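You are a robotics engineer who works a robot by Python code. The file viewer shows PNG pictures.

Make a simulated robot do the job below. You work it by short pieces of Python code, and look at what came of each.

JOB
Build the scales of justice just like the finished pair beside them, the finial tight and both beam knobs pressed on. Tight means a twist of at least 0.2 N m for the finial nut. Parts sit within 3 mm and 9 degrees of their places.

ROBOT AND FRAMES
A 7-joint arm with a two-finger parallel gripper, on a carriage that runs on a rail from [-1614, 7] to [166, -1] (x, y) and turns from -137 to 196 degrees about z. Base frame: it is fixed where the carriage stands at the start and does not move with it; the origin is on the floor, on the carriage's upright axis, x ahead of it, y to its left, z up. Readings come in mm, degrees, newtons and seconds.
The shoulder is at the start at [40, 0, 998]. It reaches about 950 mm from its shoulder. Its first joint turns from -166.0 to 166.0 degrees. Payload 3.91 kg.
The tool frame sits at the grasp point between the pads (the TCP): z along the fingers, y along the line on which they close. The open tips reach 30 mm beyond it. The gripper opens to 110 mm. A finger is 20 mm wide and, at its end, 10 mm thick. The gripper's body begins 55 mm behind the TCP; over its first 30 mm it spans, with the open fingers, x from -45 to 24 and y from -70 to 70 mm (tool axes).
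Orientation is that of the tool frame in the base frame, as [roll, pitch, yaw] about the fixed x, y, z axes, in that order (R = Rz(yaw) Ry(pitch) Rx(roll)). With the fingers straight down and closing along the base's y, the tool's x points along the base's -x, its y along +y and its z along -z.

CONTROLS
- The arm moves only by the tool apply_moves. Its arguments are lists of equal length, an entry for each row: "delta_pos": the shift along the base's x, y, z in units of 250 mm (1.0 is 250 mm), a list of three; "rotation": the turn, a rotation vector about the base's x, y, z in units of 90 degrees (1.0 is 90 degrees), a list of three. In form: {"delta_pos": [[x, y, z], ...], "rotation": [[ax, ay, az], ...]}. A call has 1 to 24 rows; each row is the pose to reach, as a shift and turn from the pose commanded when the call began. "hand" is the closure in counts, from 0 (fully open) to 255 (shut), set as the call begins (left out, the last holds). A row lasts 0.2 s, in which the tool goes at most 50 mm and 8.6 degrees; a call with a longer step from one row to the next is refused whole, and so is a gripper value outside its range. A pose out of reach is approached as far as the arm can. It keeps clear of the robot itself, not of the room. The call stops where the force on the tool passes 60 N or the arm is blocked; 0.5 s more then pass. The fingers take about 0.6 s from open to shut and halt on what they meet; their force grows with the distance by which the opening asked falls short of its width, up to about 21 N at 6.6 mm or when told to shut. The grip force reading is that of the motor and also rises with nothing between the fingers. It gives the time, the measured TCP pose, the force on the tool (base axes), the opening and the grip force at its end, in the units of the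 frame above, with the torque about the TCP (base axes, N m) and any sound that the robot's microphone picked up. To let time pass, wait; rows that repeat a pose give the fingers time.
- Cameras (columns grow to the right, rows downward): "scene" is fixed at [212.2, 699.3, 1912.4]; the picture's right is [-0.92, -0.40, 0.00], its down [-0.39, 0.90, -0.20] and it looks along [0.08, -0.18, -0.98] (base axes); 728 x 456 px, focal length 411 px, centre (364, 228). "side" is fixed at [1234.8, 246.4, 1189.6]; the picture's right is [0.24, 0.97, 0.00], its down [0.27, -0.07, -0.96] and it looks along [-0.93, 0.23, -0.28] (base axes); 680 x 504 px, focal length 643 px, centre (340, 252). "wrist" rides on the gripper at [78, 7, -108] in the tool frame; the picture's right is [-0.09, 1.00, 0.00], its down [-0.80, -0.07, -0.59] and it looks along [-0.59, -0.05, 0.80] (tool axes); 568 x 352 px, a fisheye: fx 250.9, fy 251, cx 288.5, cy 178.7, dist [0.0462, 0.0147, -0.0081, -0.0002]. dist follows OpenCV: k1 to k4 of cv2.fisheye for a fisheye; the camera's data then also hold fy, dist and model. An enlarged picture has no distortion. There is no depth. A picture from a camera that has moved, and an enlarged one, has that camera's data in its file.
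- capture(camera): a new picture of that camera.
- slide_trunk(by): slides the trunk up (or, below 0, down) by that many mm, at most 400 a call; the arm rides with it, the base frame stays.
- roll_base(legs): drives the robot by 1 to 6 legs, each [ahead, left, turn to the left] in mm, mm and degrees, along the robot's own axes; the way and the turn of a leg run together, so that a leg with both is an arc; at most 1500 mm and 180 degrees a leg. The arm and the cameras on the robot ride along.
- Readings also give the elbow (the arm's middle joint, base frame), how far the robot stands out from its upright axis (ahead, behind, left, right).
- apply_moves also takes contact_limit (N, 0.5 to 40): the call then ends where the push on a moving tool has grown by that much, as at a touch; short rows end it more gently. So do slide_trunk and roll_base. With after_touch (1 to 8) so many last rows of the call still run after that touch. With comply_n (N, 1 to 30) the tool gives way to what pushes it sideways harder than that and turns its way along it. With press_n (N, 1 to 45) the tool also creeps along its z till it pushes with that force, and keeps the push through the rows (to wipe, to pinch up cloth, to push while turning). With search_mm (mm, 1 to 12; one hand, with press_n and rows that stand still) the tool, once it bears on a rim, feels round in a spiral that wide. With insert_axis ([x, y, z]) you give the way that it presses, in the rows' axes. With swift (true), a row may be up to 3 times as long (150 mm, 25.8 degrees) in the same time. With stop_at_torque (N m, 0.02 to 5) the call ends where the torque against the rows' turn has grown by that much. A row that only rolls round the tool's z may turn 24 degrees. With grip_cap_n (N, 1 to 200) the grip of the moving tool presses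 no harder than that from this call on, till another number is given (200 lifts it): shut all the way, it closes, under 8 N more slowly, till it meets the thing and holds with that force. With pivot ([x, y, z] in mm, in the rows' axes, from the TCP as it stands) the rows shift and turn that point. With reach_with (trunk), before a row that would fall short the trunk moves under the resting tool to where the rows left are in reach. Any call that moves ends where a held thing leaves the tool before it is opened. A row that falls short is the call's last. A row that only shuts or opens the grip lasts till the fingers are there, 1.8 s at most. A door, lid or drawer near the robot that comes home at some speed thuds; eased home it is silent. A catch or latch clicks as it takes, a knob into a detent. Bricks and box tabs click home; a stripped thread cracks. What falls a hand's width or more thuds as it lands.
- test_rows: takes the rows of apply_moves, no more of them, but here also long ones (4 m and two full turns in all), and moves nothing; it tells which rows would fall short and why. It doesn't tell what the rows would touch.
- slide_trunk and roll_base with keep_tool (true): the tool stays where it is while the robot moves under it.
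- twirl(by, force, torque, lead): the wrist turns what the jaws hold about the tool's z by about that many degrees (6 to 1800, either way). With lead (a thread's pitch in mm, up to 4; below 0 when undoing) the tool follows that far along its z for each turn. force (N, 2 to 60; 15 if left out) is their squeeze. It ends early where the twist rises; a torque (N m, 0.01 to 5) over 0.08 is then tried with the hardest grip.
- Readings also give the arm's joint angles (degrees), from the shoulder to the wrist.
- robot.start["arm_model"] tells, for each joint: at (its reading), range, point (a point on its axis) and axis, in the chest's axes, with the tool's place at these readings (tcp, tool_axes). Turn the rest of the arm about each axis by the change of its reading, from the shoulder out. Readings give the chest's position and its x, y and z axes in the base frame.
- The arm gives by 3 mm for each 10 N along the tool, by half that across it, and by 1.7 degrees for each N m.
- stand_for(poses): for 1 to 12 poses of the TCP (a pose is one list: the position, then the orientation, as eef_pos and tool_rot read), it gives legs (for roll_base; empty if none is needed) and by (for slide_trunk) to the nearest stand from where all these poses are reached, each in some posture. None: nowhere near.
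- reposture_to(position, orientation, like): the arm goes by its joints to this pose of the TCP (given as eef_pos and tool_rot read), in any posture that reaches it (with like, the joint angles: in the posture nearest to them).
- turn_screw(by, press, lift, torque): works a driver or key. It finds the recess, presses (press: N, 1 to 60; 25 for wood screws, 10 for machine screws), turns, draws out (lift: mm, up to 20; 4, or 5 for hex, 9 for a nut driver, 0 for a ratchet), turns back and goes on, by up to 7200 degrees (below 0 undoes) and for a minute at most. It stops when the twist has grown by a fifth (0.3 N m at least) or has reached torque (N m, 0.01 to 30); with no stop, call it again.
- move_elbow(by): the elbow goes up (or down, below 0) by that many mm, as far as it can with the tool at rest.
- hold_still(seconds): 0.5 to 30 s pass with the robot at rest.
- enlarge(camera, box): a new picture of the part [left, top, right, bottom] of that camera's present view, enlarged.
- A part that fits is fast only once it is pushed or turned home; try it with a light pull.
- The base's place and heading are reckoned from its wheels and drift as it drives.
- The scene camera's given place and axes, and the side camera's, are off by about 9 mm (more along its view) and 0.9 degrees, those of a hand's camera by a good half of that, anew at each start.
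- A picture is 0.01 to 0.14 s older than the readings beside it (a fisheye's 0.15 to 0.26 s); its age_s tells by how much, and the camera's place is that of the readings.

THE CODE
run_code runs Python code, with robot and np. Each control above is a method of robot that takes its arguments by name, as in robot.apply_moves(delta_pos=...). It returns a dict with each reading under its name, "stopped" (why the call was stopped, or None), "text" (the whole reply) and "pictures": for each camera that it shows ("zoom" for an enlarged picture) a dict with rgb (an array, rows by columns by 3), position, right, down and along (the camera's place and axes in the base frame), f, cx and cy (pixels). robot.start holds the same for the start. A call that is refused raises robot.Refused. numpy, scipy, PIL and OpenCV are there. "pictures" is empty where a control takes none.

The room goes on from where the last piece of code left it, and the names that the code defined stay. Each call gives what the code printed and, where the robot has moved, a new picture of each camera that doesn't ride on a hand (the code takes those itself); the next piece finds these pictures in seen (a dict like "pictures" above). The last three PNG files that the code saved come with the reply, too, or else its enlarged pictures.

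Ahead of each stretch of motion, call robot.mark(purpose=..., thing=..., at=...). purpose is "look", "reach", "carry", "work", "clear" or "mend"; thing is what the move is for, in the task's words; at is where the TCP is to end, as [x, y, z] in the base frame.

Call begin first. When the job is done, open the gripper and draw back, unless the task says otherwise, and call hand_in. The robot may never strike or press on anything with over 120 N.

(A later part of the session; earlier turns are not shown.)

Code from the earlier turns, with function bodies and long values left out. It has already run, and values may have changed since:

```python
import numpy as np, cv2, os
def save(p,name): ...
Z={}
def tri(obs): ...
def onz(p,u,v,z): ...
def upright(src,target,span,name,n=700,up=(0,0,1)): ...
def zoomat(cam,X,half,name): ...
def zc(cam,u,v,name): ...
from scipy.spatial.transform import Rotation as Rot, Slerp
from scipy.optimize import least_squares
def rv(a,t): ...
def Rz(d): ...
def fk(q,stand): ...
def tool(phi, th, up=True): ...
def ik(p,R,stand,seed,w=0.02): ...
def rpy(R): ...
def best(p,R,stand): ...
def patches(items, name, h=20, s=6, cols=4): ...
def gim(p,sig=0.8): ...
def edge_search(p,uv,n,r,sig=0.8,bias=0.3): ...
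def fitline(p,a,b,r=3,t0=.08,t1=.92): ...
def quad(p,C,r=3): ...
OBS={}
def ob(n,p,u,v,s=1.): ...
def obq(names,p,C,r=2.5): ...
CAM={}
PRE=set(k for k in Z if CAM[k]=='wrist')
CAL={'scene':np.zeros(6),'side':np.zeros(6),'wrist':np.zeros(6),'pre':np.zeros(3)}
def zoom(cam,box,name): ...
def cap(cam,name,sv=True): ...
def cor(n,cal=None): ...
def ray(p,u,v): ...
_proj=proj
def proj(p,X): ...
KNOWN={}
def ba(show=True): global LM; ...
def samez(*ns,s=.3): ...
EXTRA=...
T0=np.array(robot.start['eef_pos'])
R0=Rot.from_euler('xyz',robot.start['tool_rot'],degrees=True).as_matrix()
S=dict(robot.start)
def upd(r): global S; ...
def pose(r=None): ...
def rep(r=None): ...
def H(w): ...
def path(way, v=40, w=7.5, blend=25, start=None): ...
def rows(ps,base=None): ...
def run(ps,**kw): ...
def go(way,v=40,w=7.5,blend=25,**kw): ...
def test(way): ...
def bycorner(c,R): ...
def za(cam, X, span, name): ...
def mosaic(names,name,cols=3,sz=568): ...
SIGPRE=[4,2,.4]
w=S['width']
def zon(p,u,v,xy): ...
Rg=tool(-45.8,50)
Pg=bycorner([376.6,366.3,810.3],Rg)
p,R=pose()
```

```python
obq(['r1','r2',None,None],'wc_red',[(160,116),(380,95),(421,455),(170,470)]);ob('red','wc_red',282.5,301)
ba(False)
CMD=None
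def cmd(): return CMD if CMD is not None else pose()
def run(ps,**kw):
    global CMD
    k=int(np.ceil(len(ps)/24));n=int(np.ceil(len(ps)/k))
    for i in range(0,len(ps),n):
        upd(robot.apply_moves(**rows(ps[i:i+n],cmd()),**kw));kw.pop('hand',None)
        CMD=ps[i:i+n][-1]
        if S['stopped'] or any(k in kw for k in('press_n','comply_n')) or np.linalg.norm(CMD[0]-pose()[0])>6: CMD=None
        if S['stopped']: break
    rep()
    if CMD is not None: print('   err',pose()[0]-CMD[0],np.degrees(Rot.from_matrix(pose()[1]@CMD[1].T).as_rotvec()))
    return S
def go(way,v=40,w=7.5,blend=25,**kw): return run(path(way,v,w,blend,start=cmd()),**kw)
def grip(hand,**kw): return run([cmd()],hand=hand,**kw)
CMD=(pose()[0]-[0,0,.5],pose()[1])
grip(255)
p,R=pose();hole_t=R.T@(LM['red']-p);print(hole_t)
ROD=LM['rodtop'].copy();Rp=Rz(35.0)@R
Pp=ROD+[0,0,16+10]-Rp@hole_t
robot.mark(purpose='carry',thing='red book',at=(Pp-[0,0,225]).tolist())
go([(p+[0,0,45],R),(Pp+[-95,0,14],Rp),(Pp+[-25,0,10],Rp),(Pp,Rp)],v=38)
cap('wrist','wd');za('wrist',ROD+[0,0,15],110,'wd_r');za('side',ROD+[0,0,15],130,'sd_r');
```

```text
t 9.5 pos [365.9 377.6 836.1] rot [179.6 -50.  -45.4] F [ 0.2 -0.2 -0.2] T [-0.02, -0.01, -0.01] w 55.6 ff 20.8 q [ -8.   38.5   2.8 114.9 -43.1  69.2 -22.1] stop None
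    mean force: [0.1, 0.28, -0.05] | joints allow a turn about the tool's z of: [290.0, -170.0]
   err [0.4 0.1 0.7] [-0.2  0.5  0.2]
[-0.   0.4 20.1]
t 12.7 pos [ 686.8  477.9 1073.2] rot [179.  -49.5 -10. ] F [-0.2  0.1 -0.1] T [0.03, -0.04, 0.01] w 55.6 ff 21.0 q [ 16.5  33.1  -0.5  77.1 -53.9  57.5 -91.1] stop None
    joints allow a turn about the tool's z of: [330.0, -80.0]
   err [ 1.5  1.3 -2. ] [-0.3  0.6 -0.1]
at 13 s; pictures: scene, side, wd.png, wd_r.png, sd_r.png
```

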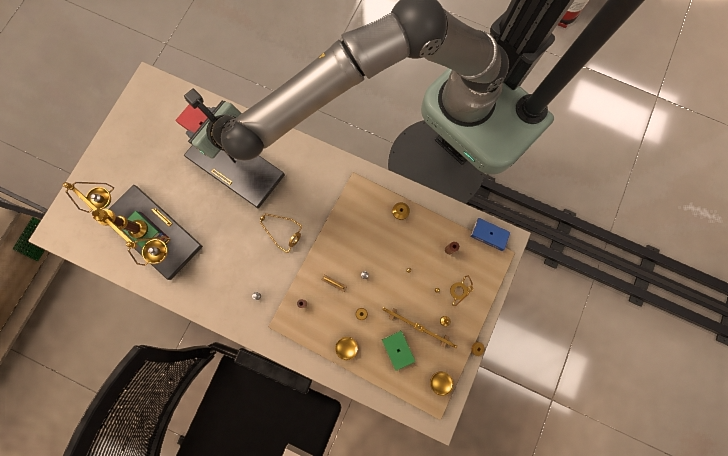

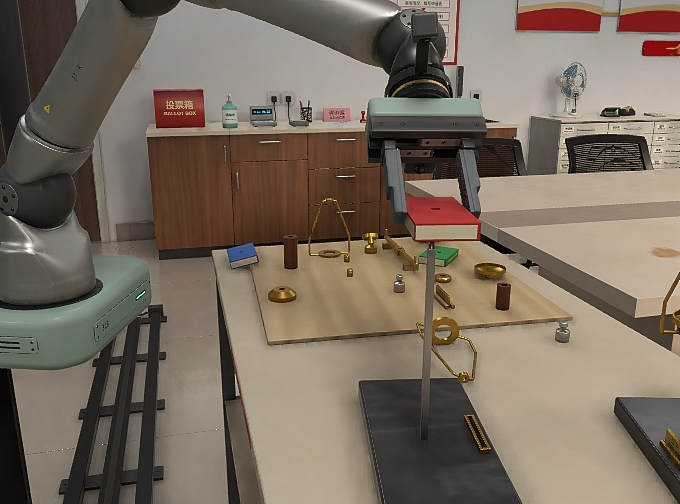

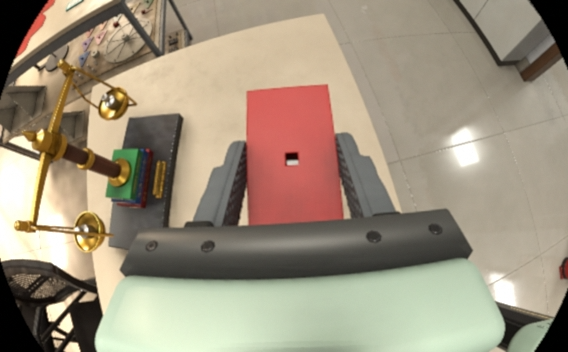

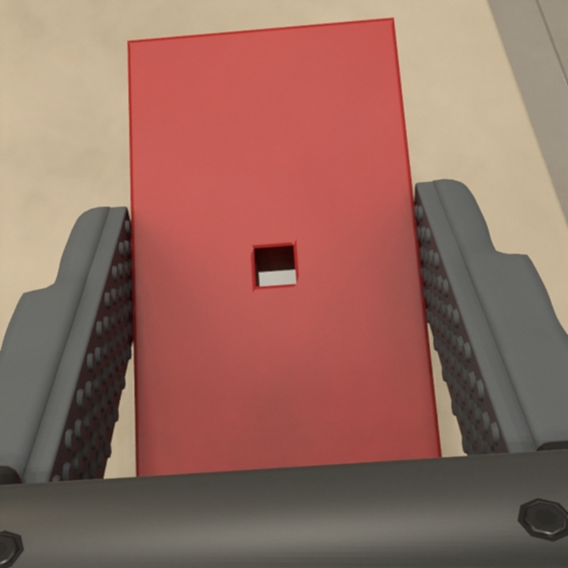

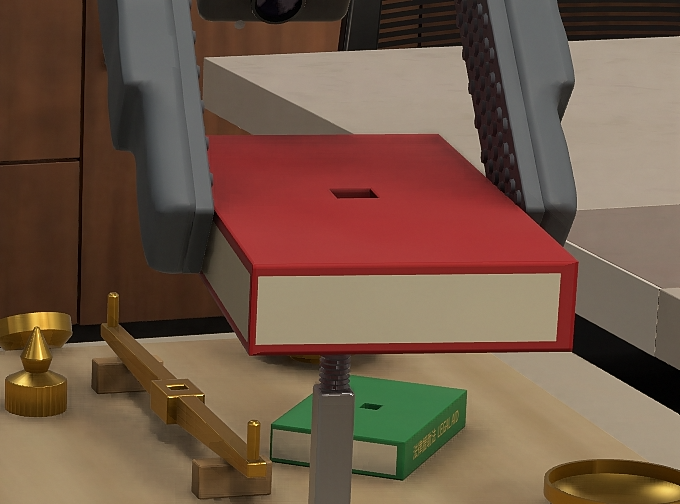

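```python
za('scene',ROD+[0,0,15],200,'cd_r');za('wrist',[800,720,950],300,'wd_m')
Q=obq(['R1','R2',None,None],'wd_r',[(128,41),(394,18),(440,455),(136,474)]);ob('RH','wd_r',275,265.5)
Q=obq(['R1','R2',None,None],'sd_r',[(576,262),(254,266),(166,134),(440,134)],r=2);ob('RH','sd_r',354,193.5)
patches([(n,p,*OBS[n][p][:2]) for n in('R1','R2','RH') for p in OBS[n]],'p1',h=30,s=4,cols=6)
save(Z['cd_r'],'cd_r.png');save(Z['wd_m'],'wd_m.png')
```

```text
at 13 s; pictures: p1.png, cd_r.png, wd_m.png
```

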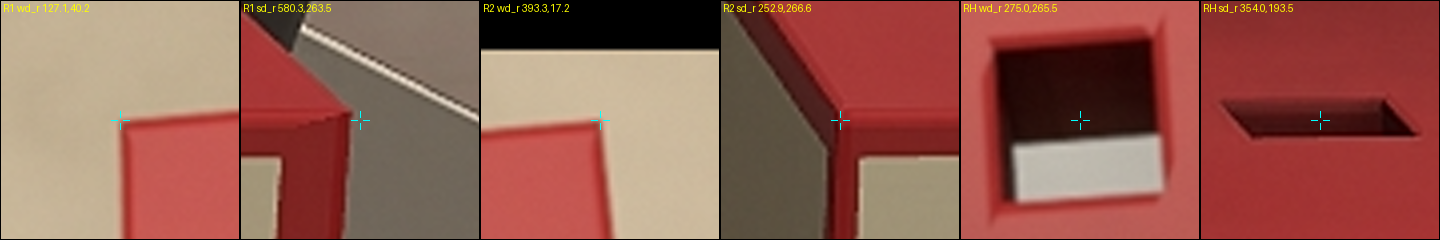

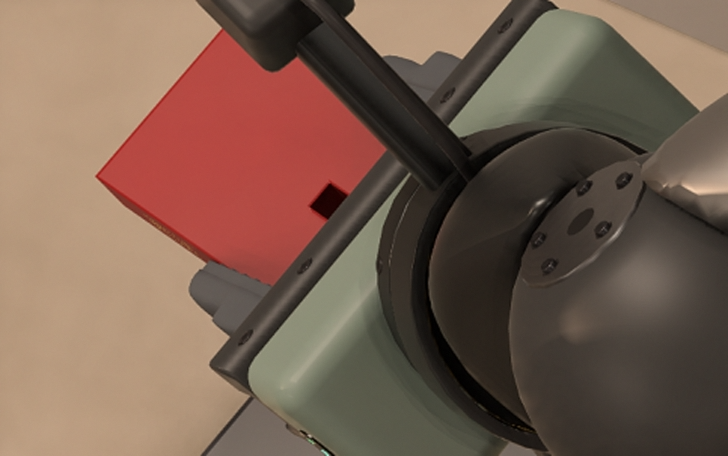

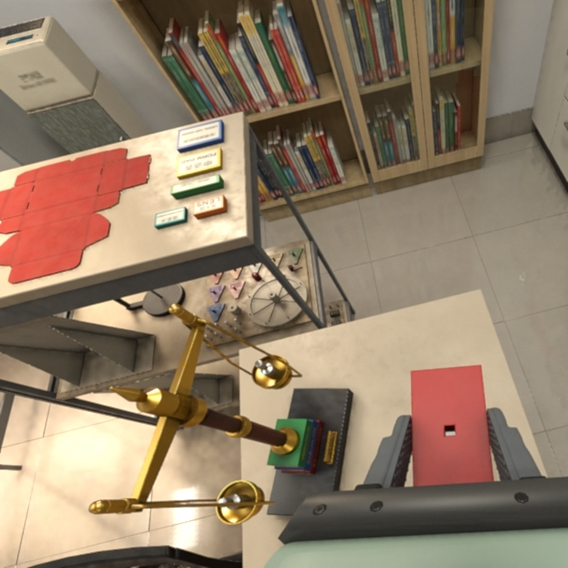

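```python
ob('R1','sd_r',578,261.5);ob('R1','cd_r',96,177);ob('RH','cd_r',329.5,201.5)
p,R=pose();KNOWN['RH']=(p+R@hole_t,np.array([1,1,1.]))
patches([('rt','b1',226,64),('rt','s5',620,183),('rt','s6',183,60),('R1','cd_r',96,177),('RH','cd_r',329.5,201.5)],'p1',h=30,s=5,cols=5)
ba()
for n in('R1','R2','RH','rodtop','rodbase'): print(n,LM[n])
print(R.T@(LM['RH']-p), np.degrees(np.arctan2(*(LM['R1']-LM['R2'])[[1,0]])), np.degrees(np.arctan2(*(LM['basec2']-LM['basec1']+LM['basec3']-LM['basec4'])[[1,0]])),np.degrees(np.arctan2(*(LM['basec3']-LM['basec2']+LM['basec4']-LM['basec1'])[[1,0]])))
```

```text
scene [-0.37 -2.04 -4.52 -0.31  0.33 -1.14] +- [2.55 2.07 1.02 0.11 0.13 0.07]
side [-0.27 -0.19 -2.15 -0.3   0.35  0.07] +- [0.99 1.14 1.14 0.07 0.07 0.09]
wrist [-1.81 -2.26 -5.11 -0.34  0.03  0.2 ] +- [0.44 0.37 0.66 0.08 0.07 0.08]
pre [-0.57 -2.35  0.01] +- [1.61 1.3  0.19]
worst mm [(('rodbase', 'wb_base'), array([3.8, 1.7])), (('basec4', 'wb_base'), array([ 2.7, -1.8])), (('r2', 'w3'), array([1.5, 1.5])), (('basec4', 'wa_base'), array([0.4, 2.1])), (('w2', 'z2'), array([1.9, 0.4])), (('w2', 'wb_h'), array([-1.6, -0.6]))] cost 51.9
R1 [ 758.8  491.8 1061.7]
R2 [ 748.5  436.6 1061.7]
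RH [ 702.7  473.9 1062.4]
rodtop [ 698.8  473.3 1035.4]
rodbase [698.9 473.5 821.3]
[ 2.4  0.8 19.4] 79.44531298196046 79.31130238844784 -10.638886404597274
at 13 s; pictures: p1.png
```

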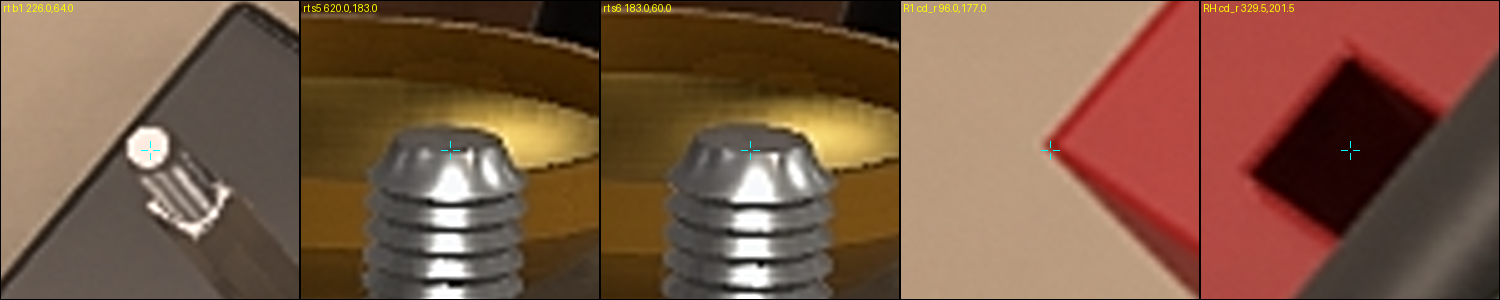

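```python
ob('rodtop','b1',225.5,63.3,.5);ob('rodtop','s5',619.4,180.6,.7)
ba(False)
def ft(n,cams=('scene','side')): return tri([(p,o[0],o[1]) for p,o in OBS[n].items() if CAM[p] in cams])
for n in('RH','R1','rodtop','rodbase'): print(n,ft(n),LM[n])
p,R=pose();print(R.T@(Z['wd']['position']-p),R.T@Z['wd']['along'],R0.T@(Z['w0']['position']-T0),R0.T@Z['w0']['along'])
with np.printoptions(precision=4):
  print(R.T@Z['wd']['along'],R0.T@Z['w0']['along'],R.T@Z['wd']['right'],R0.T@Z['w0']['right'])
  for n,o in(('wc_red',OBS['red']['wc_red']),('wd_r',OBS['RH']['wd_r'])): print((o[0]-Z[n]['cx'])/Z[n]['f'],(o[1]-Z[n]['cy'])/Z[n]['f'])
print(fk(np.array(S['joint angles']),[165.4,0,70,999.3])[0],p,S['chest position'],S['chest axes'])
```

```text
RH (array([ 703. ,  473.9, 1062.5]), [np.float64(0.006135020264833523), np.float64(0.006135020264597902)]) [ 702.7  473.9 1062.4]
R1 (array([ 758.6,  491.8, 1061.6]), [np.float64(0.01175872005805532), np.float64(0.011758720057954329)]) [ 758.8  491.7 1061.7]
rodtop (array([ 698.9,  473.2, 1035.9]), [np.float64(0.038519472249355986), np.float64(0.038519472249385206)]) [ 698.9  473.2 1035.9]
rodbase (array([698.1, 473.9, 820.7]), [np.float64(0.036922732216164836), np.float64(0.036922732216377464)]) [698.9 473.5 821.3]
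[  79.4    7.7 -107.7] [-0.6 -0.1  0.8] [  77.     8.9 -108.9] [-0.6 -0.1  0.8]
[-0.5933 -0.0543  0.8032] [-0.5948 -0.0513  0.8023] [-0.0871  0.9962  0.0031] [-0.0877  0.9961 -0.0013]
0.023394495412844055 -0.07782874617737
0.014095238095238124 -0.07911111111111113
[ 685.9  480.2 1075.1] [ 686.8  477.9 1073.2] [165.4, -0.0, 999.3] [[0.3444, 0.9388, 0.0], [-0.9388, 0.3444, 0.0], [0.0, 0.0, 1.0]]
at 13 s; pictures: none, as the robot has not moved
```

```python
c,Rc=cmd()
go([(c+[-4.0,-.7,-4],Rc),(c+[-4.0,-.7,-12],Rc),(c+[-4.0,-.7,-50],Rc)],v=8,blend=2,contact_limit=6)
cap('wrist','we');za('wrist',[699,473,1020],60,'we_r');za('side',[699,473,1020],110,'se_r');
```

```text
t 14.7 pos [ 682.9  477.7 1051.1] rot [179.  -49.5 -10. ] F [0.  0.1 0.2] T [0.02, -0.04, 0.01] w 55.6 ff 20.6 q [ 15.8  33.5  -1.3  80.1 -55.2  55.5 -87.8] stop stopped in row 5: the force on the tool changed by as much as was asked; the commanded pose now lies on the row's line, as far along as the tool got
    joints allow a turn about the tool's z of: [330.0, -90.0] | stopped in row 5: the force on the tool changed by as much as was asked; the commanded pose now lies on the row's line, as far along as the tool got
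at 15 s; pictures: scene, side, we.png, we_r.png, se_r.png
```

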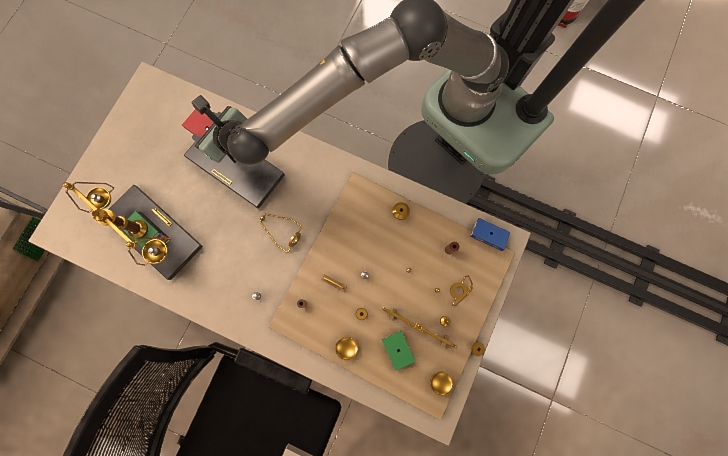

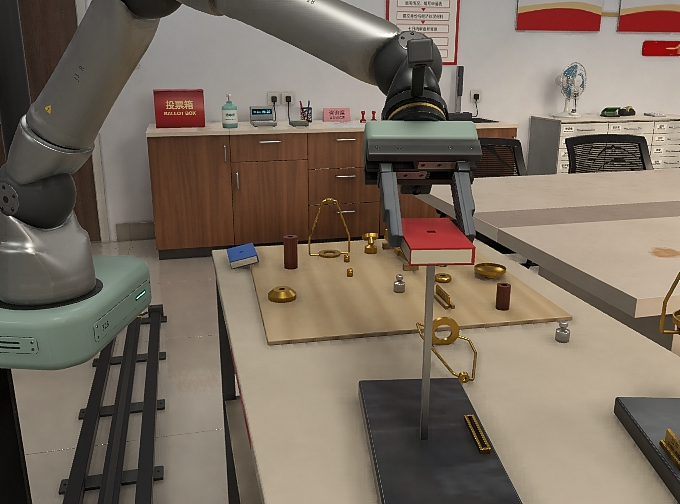

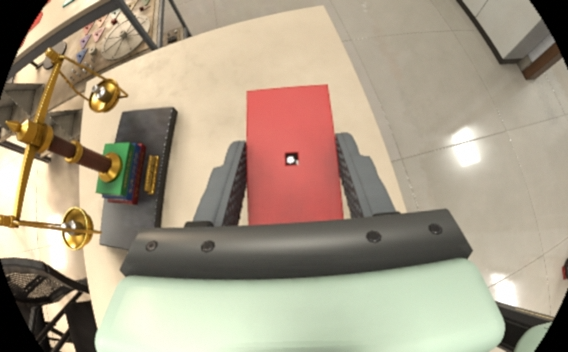

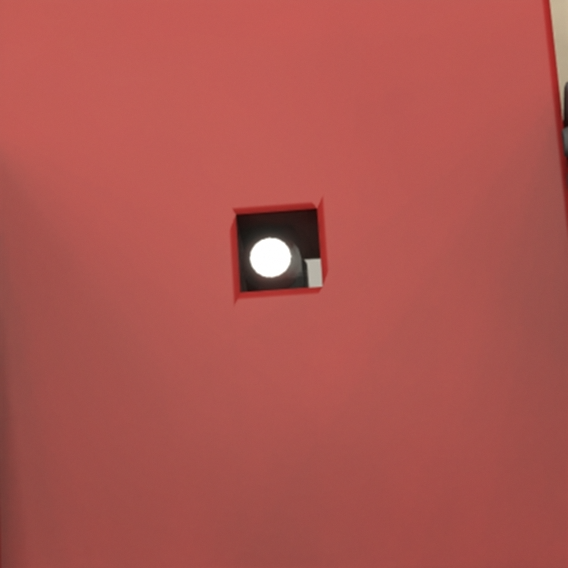

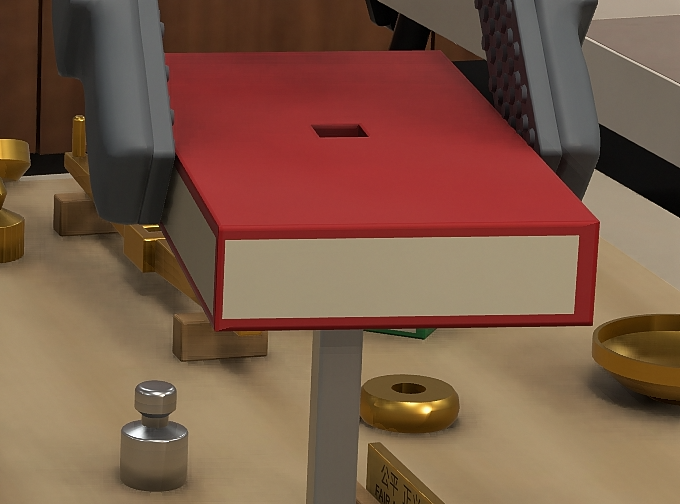

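```python
a=onz('we_r',270,257.5,1035.9);b=onz('we_r',279.8,250.5,1040.4);print(a,b,a-b)
CMD=(np.r_[c[:2]+[-4,-.7],pose()[0][2]+2],Rc)
c,Rc=cmd();d=np.array([.55,.85,0])
go([(c+d+[0,0,.5],Rc),(c+d+[0,0,-4],Rc),(c+d+[0,0,-30],Rc)],v=5,blend=0.5,contact_limit=7)
cap('wrist','wf');za('wrist',[699,473,1020],60,'wf_r')
```

```text
[ 697.8  473.9 1035.9] [ 696.8  473.  1040.4] [ 0.9  1.  -4.5]
t 16.6 pos [ 683.9  477.  1022.3] rot [178.9 -49.5 -10.1] F [-1.6 -3.7  0.8] T [-0.06, 0.03, -0.03] w 55.6 ff 21.2 q [ 15.1  35.5  -2.2  81.6 -56.7  53.5 -84.3] stop None
    joints allow a turn about the tool's z of: [330.0, -90.0]
   err [ 2.   0.2 -0.8] [-0.4  0.6 -0.2]
at 17 s; pictures: scene, side, wf.png, wf_r.png
```

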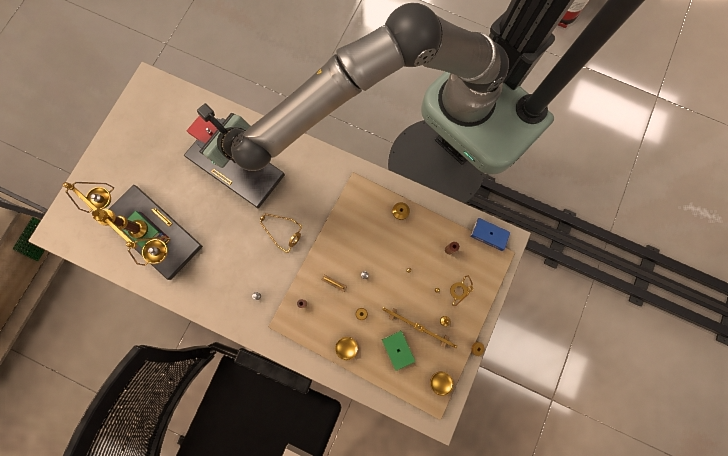

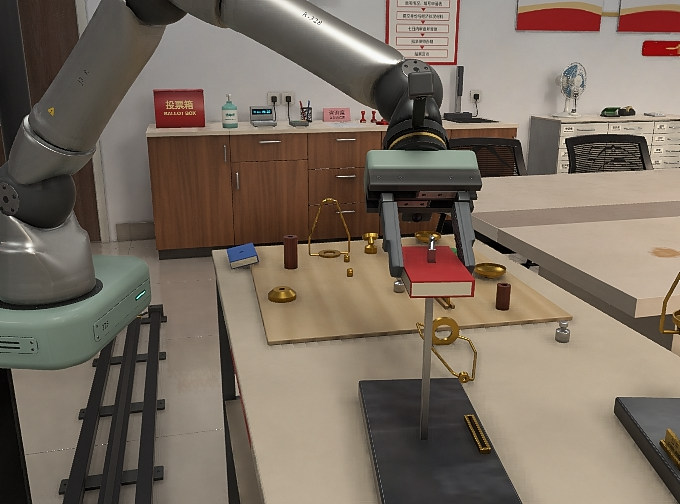

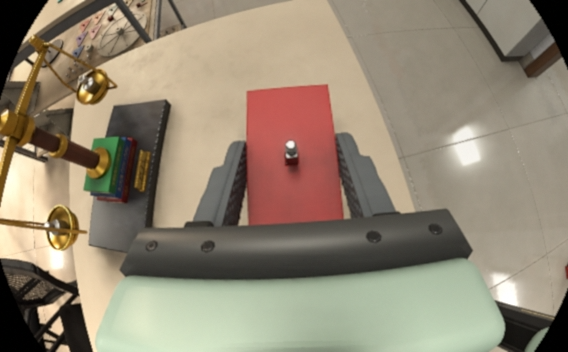

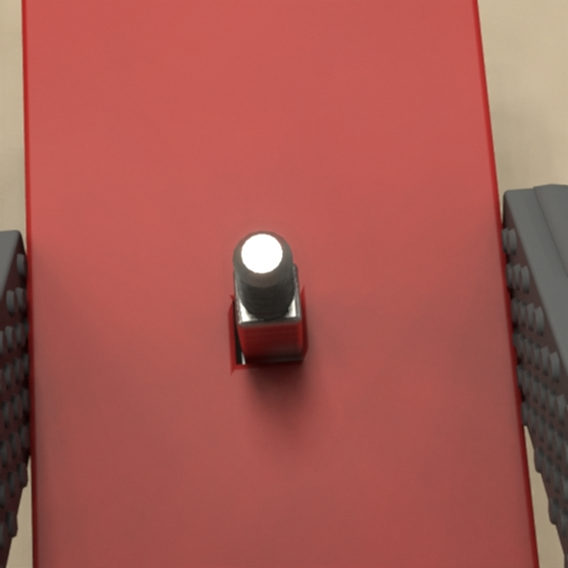

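```python
za('side',[699,473,1020],110,'sf_r')
print(proj('sf_r',LM['rodtop']))
c,Rc=cmd();d=np.array([-.4,-1.1,0])
go([(c+d+[0,0,-8],Rc),(c+d+[0,0,-165],Rc)],v=18,blend=3,comply_n=1.5)
cap('wrist','wg');za('wrist',[699,473,860],80,'wg_r')
```

```text
[[344.9 155.7]]
t 19.2 pos [683.4 478.2 858.1] rot [178.9 -49.6 -10. ] F [-2.6 -5.1  2.9] T [-0.04, 0.01, -0.1] w 55.6 ff 20.9 q [ 11.   49.   -8.2  86.8 -66.   42.4 -64.3] stop None
    joints allow a turn about the tool's z of: [320.0, -110.0]
at 19 s; pictures: scene, side, sf_r.png, wg.png, wg_r.png
```

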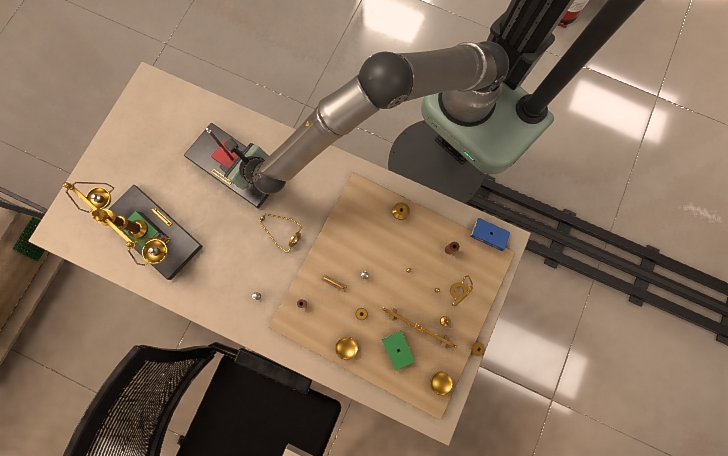

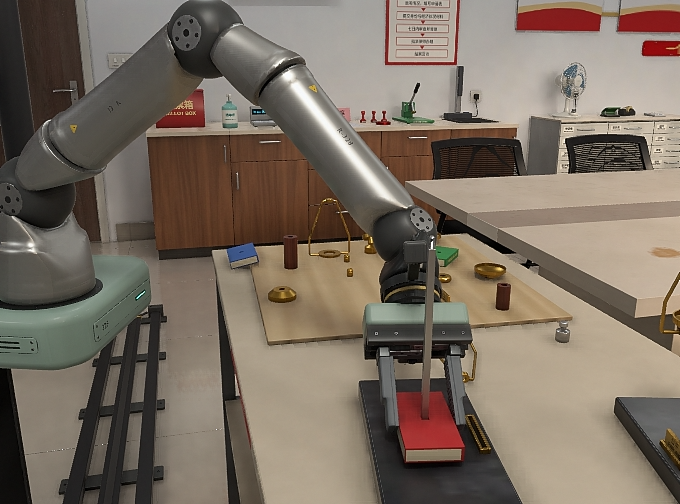

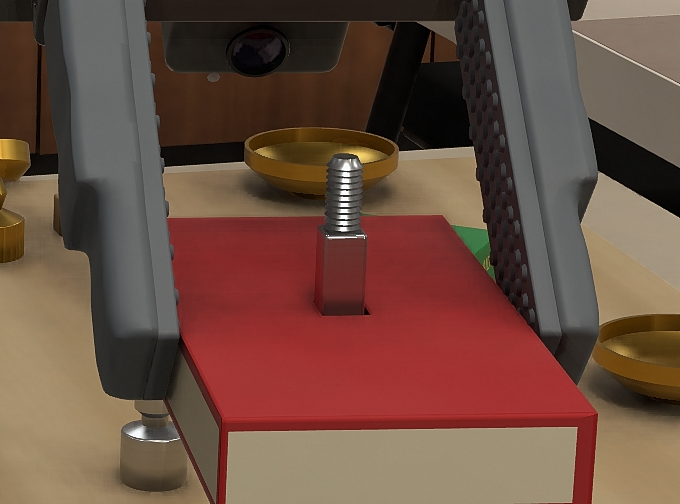

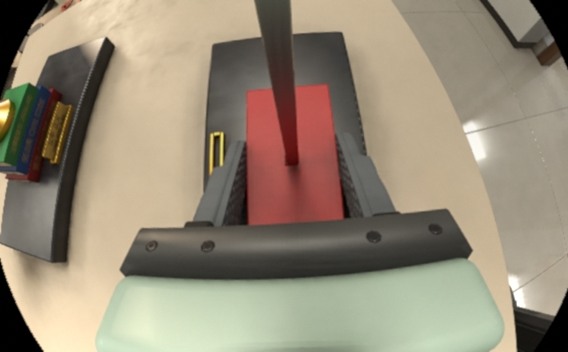

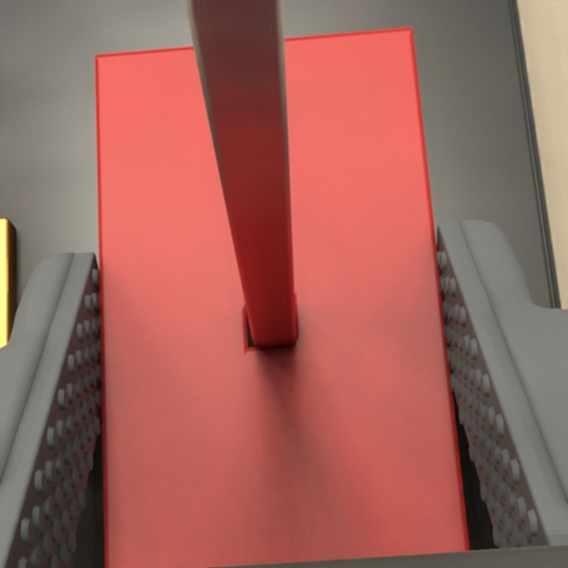

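```python
c,Rc=cmd();d=np.array([-.6,-1.3,0])
go([(c+d+[0,0,-3],Rc),(c+d+[0,0,-15],Rc)],v=4,blend=1,contact_limit=8)
za('side',[699,473,835],130,'sg_r');
```

```text
t 20.8 pos [683.7 477.5 850.6] rot [179.2 -50.1 -10.5] F [-1.3 -4.5  1.2] T [-0.04, -0.04, -0.02] w 55.6 ff 21.0 q [ 10.4  49.8  -9.   87.  -66.9  41.8 -62.4] stop stopped in row 6: the force on the tool changed by as much as was asked; the commanded pose now lies on the row's line, as far along as the tool got
    joints allow a turn about the tool's z of: [320.0, -110.0] | stopped in row 6: the force on the tool changed by as much as was asked; the commanded pose now lies on the row's line, as far along as the tool got
at 21 s; pictures: scene, side, sg_r.png
```

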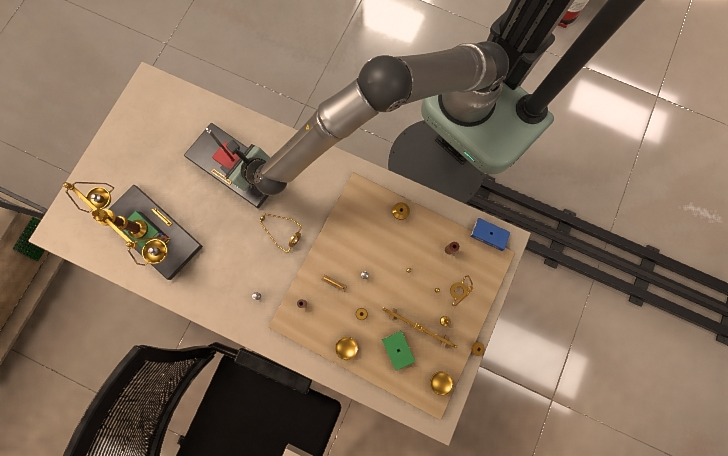

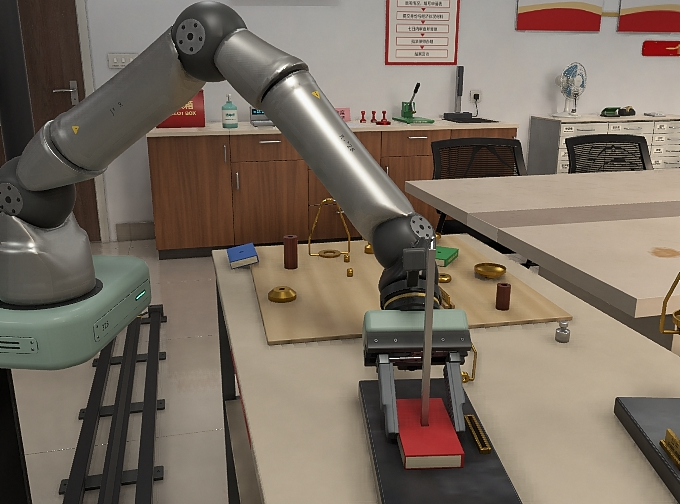

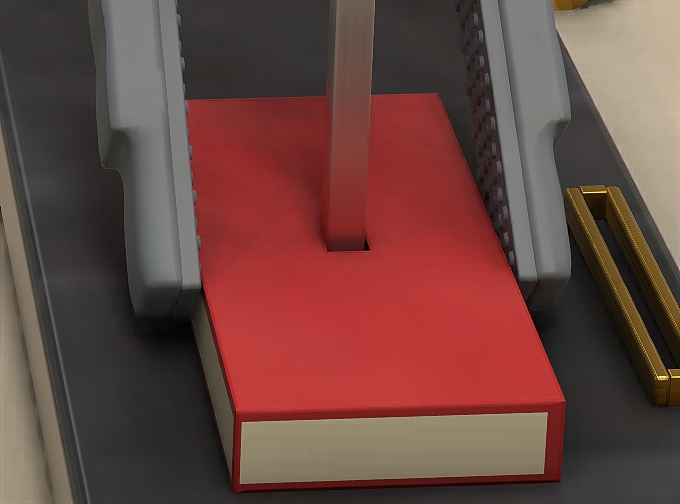

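```python
def fitrigid(obs,X0,R0):
    # obs: (local point, picture, u, v)
    def f(x):
        R=Rot.from_rotvec(x[3:]).as_matrix()@R0;r=[]
        for L,p,u,v in obs:
            o,d=ray(p,u,v);r.append(np.cross(x[:3]+R@np.array(L,float)-o,d))
        return np.concatenate(r)
    s=least_squares(f,np.r_[X0,0,0,0],loss='soft_l1',f_scale=.5)
    return s.x[:3],Rot.from_rotvec(s.x[3:]).as_matrix()@R0,np.abs(s.fun).max()
bl={'b1':(47,-28,0),'b2':(-47,-28,0),'b3':(-47,28,0),'b4':(47,28,0),'blue':(0,0,0)}
Xb,Rb,e=fitrigid([(L,p,*o[:2]) for n,L in bl.items() for p,o in OBS[n].items()],LM['blue'],np.eye(3));print(Xb,rpy(Rb),e)
T50=tool(0,50)
Rg=Rb@T50;Pg=Xb+Rb@np.array([0,0,-16+5.5])-Rg@np.array([-10,0,30.]);print(Pg)
p,R=pose()
way=[(p+[-22,4,22],R),(p+[-80,5,90],R),([250,400,965],tool(-5,50)),(Pg+Rb@[0,0,75]+[25,0,0],Rg),(Pg+Rb@[0,0,45],Rg)]
test(way+[(Pg,Rg)])
robot.mark(purpose='clear',thing='red book',at=way[1][0].tolist())
grip(H(68))
robot.mark(purpose='reach',thing='blue book',at=Pg.tolist())
go(way,v=42)
cap('wrist','wh');za('wrist',Xb,130,'wh_b')
```

```text
[-28.3 365.9 820.9] [11.4 -0.4 -0.7] 0.9045229987224843
[-45.  362.9 836.9]
every row is in reach
t 21.8 pos [683.4 477.6 850.5] rot [179.3 -50.1 -10.4] F [-0.3 -0.3 -0.1] T [-0.01, -0.04, -0.03] w 67.8 ff 0.1 q [ 10.3  49.8  -9.1  87.2 -67.1  41.7 -62.2] stop None
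    mean force: [0.04, -0.06, -0.16] | joints allow a turn about the tool's z of: [320.0, -110.0]
   err [-0.3  0.1 -0.1] [ 0.1 -0.   0.2]
t 26.5 pos [-46.4 353.3 878. ] rot [-162.7  -49.1  -13.1] F [ 0.1 -0.2  0.5] T [-0.01, 0.02, 0.03] w 67.8 ff 0.1 q [-56.   37.4  21.1 111.  -43.7  83.8  -1.5] stop None
    joints allow a turn about the tool's z of: [200.0, -190.0]
   err [-1.  -0.7 -3. ] [-0.1 -0.   0.8]
at 26 s; pictures: scene, side, wh.png, wh_b.png
```

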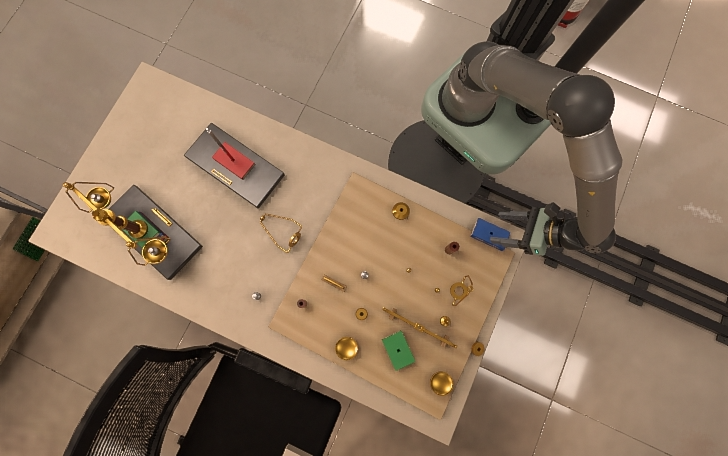

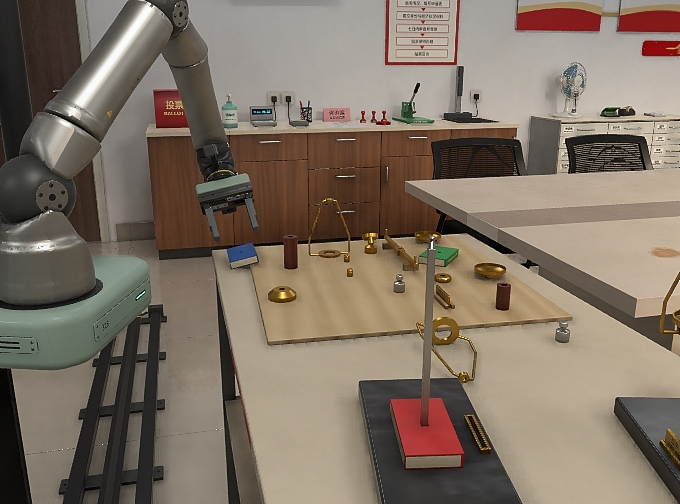

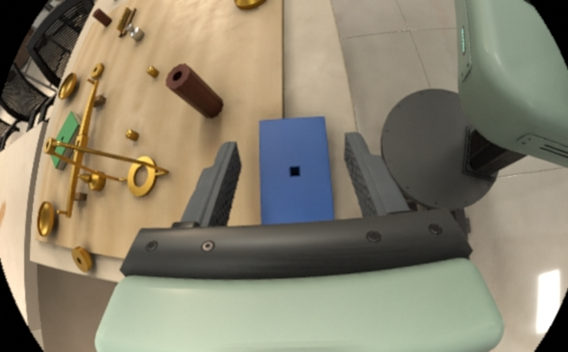

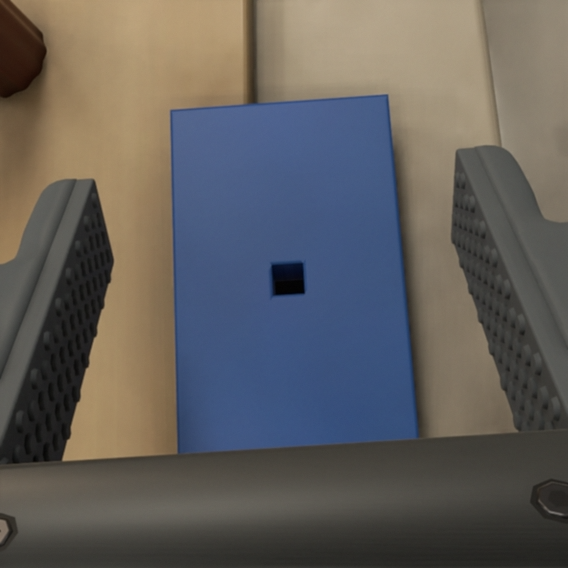

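```python
a5=np.radians(5);s_,c_=.596,.803
CN=np.stack([[-np.sin(a5),np.cos(a5),0],[-np.cos(a5)*c_,-np.sin(a5)*c_,-s_],[-np.cos(a5)*s_,-np.sin(a5)*s_,c_]],1);U,_,V=np.linalg.svd(CN);CN=U@V
CP=np.array([78,6.8,-108.])
ST={};STN={}   # station key -> nominal tool pose ; fitted offset
def skey(n): return tuple(np.round(Z[n]['position'],1))
def toolfrompic(n):
    p=Z[n];B=np.stack([p['right'],p['down'],p['along']],1);U,_,V=np.linalg.svd(B);R=U@V@CN.T
    return p['position']-R@CP,R
def regst(n,reading=None):
    t,R=toolfrompic(n)
    if reading is not None:
        t=(t+reading[0])/2;R=Rot.from_matrix([R,reading[1]]).mean().as_matrix()
    ST[skey(n)]=(t,R)
def tpose(n,stn=None):
    k=skey(n)
    if k not in ST: regst(n)
    t,R=ST[k];d=(stn or STN).get(k)
    if d is not None: t=t+d[:3];R=Rot.from_rotvec(np.radians(d[3:])).as_matrix()@R
    return t,R
def cor(n,cal=None,stn=None):
    cal=cal or CAL;p=Z[n];c=cal[CAM[n]]
    if CAM[n]=='wrist':
        t,R=tpose(n,stn);pos=t+R@CP;B=R@CN
    else:
        B=np.stack([p['right'],p['down'],p['along']],1);U,_,V=np.linalg.svd(B);B=U@V;pos=p['position']
    pos=pos+B@c[:3];B=B@Rot.from_rotvec(np.radians(c[3:])).as_matrix()
    if n in PRE: Rr=Rz(cal['pre'][2]);pos=Rr@pos+np.r_[cal['pre'][:2],0];B=Rr@B
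    q=dict(p);q.update(position=pos,right=B[:,0],down=B[:,1],along=B[:,2]);return q
_cap=cap;_zoom=zoom
def cap(cam,name,sv=True):
    z=_cap(cam,name,sv)
    if cam=='wrist' and skey(name) not in ST: regst(name,pose())
    return z
def ori(r): return Rot.from_euler('xyz',r,degrees=True).as_matrix()
for n,pp,rr in [('w0',T0,robot.start['tool_rot']),('wa',[210.8,462.6,1044.9],[-180,0,-110]),('wb',[364.8,377.7,894.],[-179.8,-50.2,-46.]),('wc',[365.5,377.5,835.9],[-179.6,-50.2,-46.2]),('wd',[686.8,477.9,1073.2],[179,-49.5,-10]),('we',[682.9,477.7,1051.1],[179,-49.5,-10]),('wf',[683.9,477.,1022.3],[178.9,-49.5,-10.1]),('wg',[683.4,478.2,858.1],[178.9,-49.6,-10]),('wh',S['eef_pos'],S['tool_rot'])]:
    t,R=toolfrompic(n);print(n,t-pp,np.degrees(Rot.from_matrix(R@ori(rr).T).as_rotvec()).round(2).tolist());regst(n,(np.array(pp),ori(rr)))
print([ (n,skey(n)) for n in ('wh','wh_b','wd','wd_r','wd_m')])
```

```text
w0 [1.2 2.2 1. ] [0.07, -0.08, -0.03]
wa [ 1.1 -1.   1. ] [-0.09, 0.03, -0.15]
wb [0.6 1.2 0.5] [-0.03, -0.06, 0.01]
wc [1.1 1.4 0.1] [0.05, -0.09, -0.03]
wd [ 1.  -0.7  0.9] [0.1, -0.05, 0.14]
we [-0.5 -1.3  0.9] [0.08, -0.07, 0.06]
wf [-0.5  1.6  0.5] [0.03, -0.14, 0.05]
wg [1.1 0.4 0.8] [-0.12, -0.12, -0.12]
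wh [-0.1  0.1  0.3] [0.06, -0.11, -0.19]
[('wh', (np.float64(-80.3), np.float64(321.5), np.float64(1003.4))), ('wh_b', (np.float64(-80.3), np.float64(321.5), np.float64(1003.4))), ('wd', (np.float64(655.8), np.float64(477.5), np.float64(1203.6))), ('wd_r', (np.float64(655.8), np.float64(477.5), np.float64(1203.6))), ('wd_m', (np.float64(655.8), np.float64(477.5), np.float64(1203.6)))]
at 26 s; pictures: none, as the robot has not moved
```

```python
from scipy.sparse import lil_matrix
TOOLPT={}
for n,x,y in [('fa',9.5,1),('fb',-9.5,1),('fc',9.5,-1),('fd',-9.5,-1)]:
    TOOLPT[n]=('wb',np.array([x,y*(82.1/2+.8),30]));KNOWN.pop(n)
for n,x,y,uv in [('ga',9.5,1,(456,150)),('gb',-9.5,1,(451,241)),('gc',9.5,-1,(94,179)),('gd',-9.5,-1,(114,262))]:
    TOOLPT[n]=('wh',np.array([x,y*(67.8/2+.8),30]));ob(n,'wh_b',*uv,2)
KNOWN.pop('RH',None)
def ba(show=True):
    global LM
    names=[n for n in OBS if len(set(skey(p) for p in OBS[n]))>1 or n in KNOWN or n in TOOLPT]
    def init(n):
        if n in TOOLPT: t,R=tpose(TOOLPT[n][0]);return t+R@TOOLPT[n][1]
        return KNOWN[n][0] if n in KNOWN else tri([(p,o[0],o[1]) for p,o in OBS[n].items()])[0]
    X0=np.array([init(n) for n in names])
    pics=sorted(set(p for n in names for p in OBS[n]))
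    for p in pics:
        if CAM[p]=='wrist': tpose(p)
    sts=sorted(set(skey(p) for p in pics if CAM[p]=='wrist'));m=21+6*len(sts)
    idx={p:[i for i,n in enumerate(names) if p in OBS[n]] for p in pics}
    uvs={p:np.array([OBS[names[i]][p] for i in idx[p]]) for p in pics}
    sg=np.r_[[5,5,9,.55,.55,.55]*2,[3,3,5,.35,.35,.35],SIGPRE,[.7,.7,.6,.1,.1,.1]*len(sts)]
    def un(x): return {'scene':x[:6],'side':x[6:12],'wrist':x[12:18],'pre':x[18:21]},dict(zip(sts,x[21:m].reshape(-1,6))),x[m:].reshape(-1,3)
    sig={}
    for p in pics:
        q=cor(p);D=X0[idx[p]]-q['position'];dist=np.linalg.norm(D,axis=1);cs=(D@q['along'])/dist
        sig[p]=(np.hypot(uvs[p][:,2],0.1*q['f']/dist/cs**1.5),dist*cs**1.5/q['f'])
    def f(x,det=False):
        cal,stn,X=un(x);r=[x[:m]/sg];D={}
        for p in pics:
            e=_proj(cor(p,cal,stn),X[idx[p]])-uvs[p][:,:2];r.append((e/sig[p][0][:,None]).ravel())
            if det:
                for i,ee,dd in zip(idx[p],e,sig[p][1]): D[(names[i],p)]=ee*dd
        L=dict(zip(names,X))
        for n,(K,s) in KNOWN.items(): r.append((L[n]-K)/s)
        for n,(pic,l) in TOOLPT.items(): t,R=tpose(pic,stn);r.append((R.T@(L[n]-t)-l)/.35)
        for g in EXTRA: r.append(np.atleast_1d(g(L)))
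        return D if det else np.concatenate(r)
    x0=np.r_[CAL['scene'],CAL['side'],CAL['wrist'],CAL['pre'],np.concatenate([STN.get(k,np.zeros(6)) for k in sts]),X0.ravel()]
    s=least_squares(f,x0,loss='soft_l1',f_scale=2,x_scale='jac',max_nfev=8)
    cal,stn,X=un(s.x);CAL.update({k:v.copy() for k,v in cal.items()});STN.update(stn);LM=dict(zip(names,X))
    if show:
        sd=np.sqrt(np.diag(np.linalg.inv(s.jac.T@s.jac)))
        with np.printoptions(precision=2):
            for k,a in zip(CAL,(0,6,12,18)): print(k,CAL[k],'+-',sd[a:a+len(CAL[k])])
            D=f(s.x,True);print('worst mm',[(k,np.round(v,1)) for k,v in sorted(D.items(),key=lambda kv:-np.linalg.norm(kv[1]))[:5]],'cost',round(s.cost,1))
    return LM
obq(['b4','b1',None,None],'wh_b',[(170,110),(387,94),(416,436),(178,452)]);ob('blue','wh_b',288,278.5)
ob('rodtop','we_r',270,257.5);ob('rodtop','wf_r',262,253)
za('wrist',LM['long'],90,'wh_long');za('wrist',LM['cap'],90,'wh_cap');za('wrist',LM['ring1'],120,'wh_ring')
mosaic(['wh_long','wh_cap','wh_ring'],'mo1',3)
import time;t=time.time();ba();print(time.time()-t)
for k,v in STN.items(): print(np.array(k),v)
for n in('blue','rodtop','rodbase','RH'): print(n,LM[n])
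```

```text
scene [-0.32 -1.92 -3.22 -0.31  0.33 -1.17] +- [2.69 2.35 1.21 0.12 0.14 0.08]
side [ 0.07 -0.27 -1.35 -0.3   0.33  0.07] +- [1.13 1.3  1.3  0.08 0.07 0.1 ]
wrist [-2.03 -1.99 -4.8  -0.35  0.    0.24] +- [0.37 0.39 0.6  0.12 0.1  0.1 ]
pre [-0.34 -0.65  0.06] +- [1.77 1.41 0.2 ]
worst mm [(('rodbase', 'wb_base'), array([1.5, 0.9])), (('w2', 'z2'), array([1.4, 0.3])), (('basec2', 'wa_base'), array([ 0.9, -1. ])), (('ftip0', 'g1'), array([-0.7,  1. ])), (('r2', 'w3'), array([0.9, 0.9]))] cost 45.7
10.537684679031372
[ -80.3  321.5 1003.4] [-0.7  1.  -0.2  0.   0.   0. ]
[ 178.7  390.9 1154. ] [ 0.1 -0.7  0.  -0.1  0.  -0. ]
[ 337.2  397.7 1023.5] [-0.4  0.6 -0.   0.   0.  -0.1]
[338.1 397.4 965. ] [ 0.6  0.  -0.   0.   0.   0. ]
[ 372.6  124.  1153.9] [ 0.  -0.   0.1  0.   0.   0. ]
[ 650.3  476.8 1181.5] [ 0.4 -1.3  0.1 -0.  -0.  -0. ]
[ 651.2  479.4 1152.2] [ 0.1 -0.7  0.1  0.   0.  -0. ]
[ 655.8  477.5 1203.6] [ 0.4 -0.3 -0.  -0.   0.  -0. ]
blue [-27.8 365.6 821. ]
rodtop [ 698.1  473.6 1035.7]
rodbase [698.2 473.7 821. ]
RH [ 702.1  474.2 1062.3]
at 26 s; pictures: wh_cap.png, wh_ring.png, mo1.png
```

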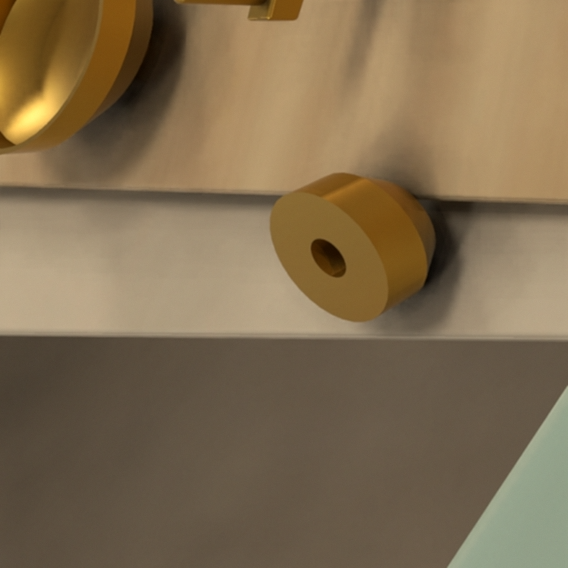

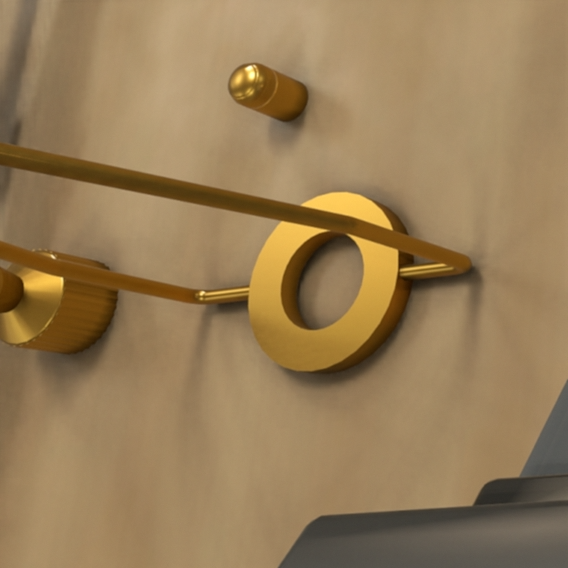

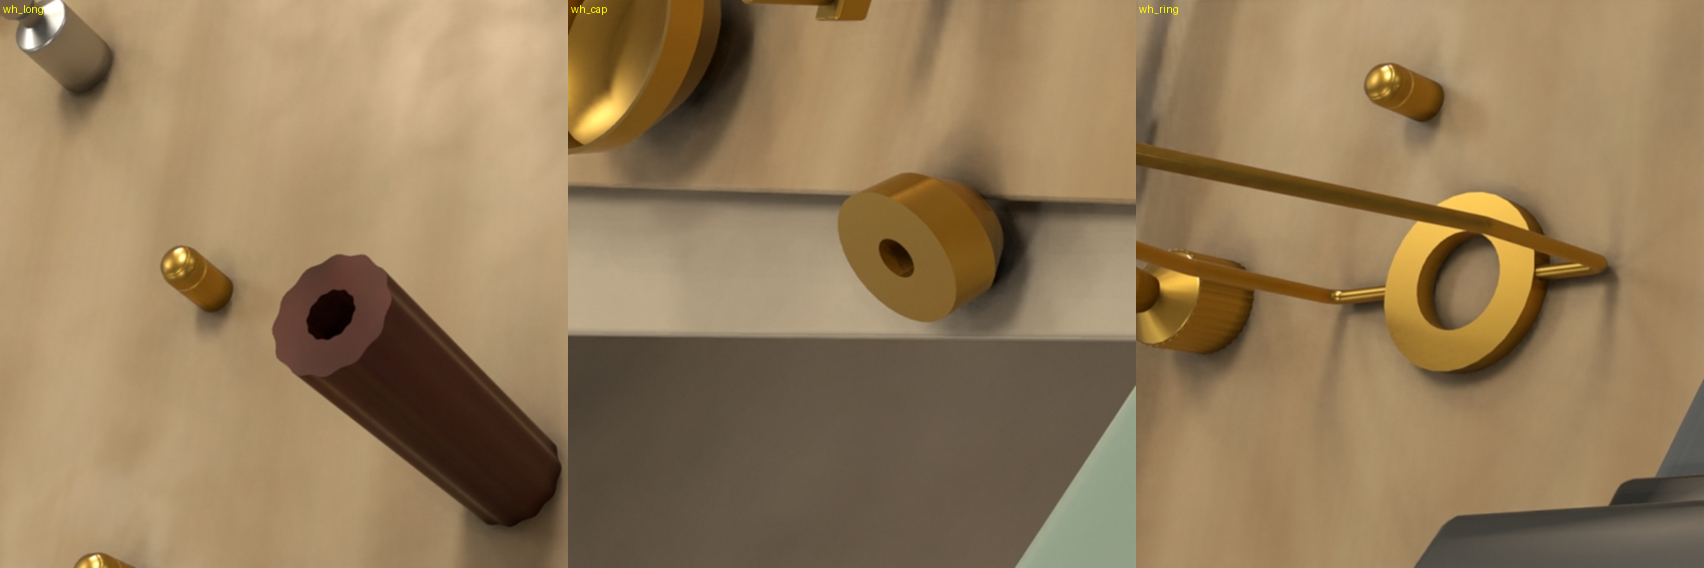

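```python
ob('long','wh_long',331,314.5);ob('cap','wh_cap',328.5,258)
Xb,Rb,e=fitrigid([(L,p,*o[:2]) for n,L in bl.items() for p,o in OBS[n].items()],LM['blue'],np.eye(3));print(Xb,rpy(Rb),e)
def aim(P,R,pic):
    t,Rt=tpose(pic);c,Rc=cmd()
    return np.array(P,float)+c-t,R@Rt.T@Rc
Rg=Rb@T50;Pg=Xb+Rb@np.array([0,0,-16+5.5])-Rg@np.array([-10,0,30.])
print(Pg,tpose('wh')[0],cmd()[0])
a,B=aim(Pg,Rg,'wh')
go([(a+Rb@[0,0,22],B),(a,B)],v=20,blend=8)
cap('wrist','wi',False);za('wrist',Xb,130,'wi_b');za('side',Xb,150,'si_b')
```

```text
[-27.9 365.8 821. ] [11.4 -0.4 -0.8] 1.077124500287482
[-44.7 362.8 837. ] [-47.2 354.4 878. ] [-45.4 354.  881. ]
t 27.7 pos [-43.1 363.8 838.5] rot [-162.3  -48.8  -14.4] F [-0.6  0.7 -0.4] T [0.01, 0.02, 0.03] w 67.8 ff 0.2 q [-56.1  42.4  19.5 109.9 -45.6  80.5   1.2] stop None
    joints allow a turn about the tool's z of: [200.0, -190.0]
   err [-0.2  1.4 -1.5] [0.1 0.2 0.6]
at 28 s; pictures: scene, side, wi_b.png, si_b.png
```

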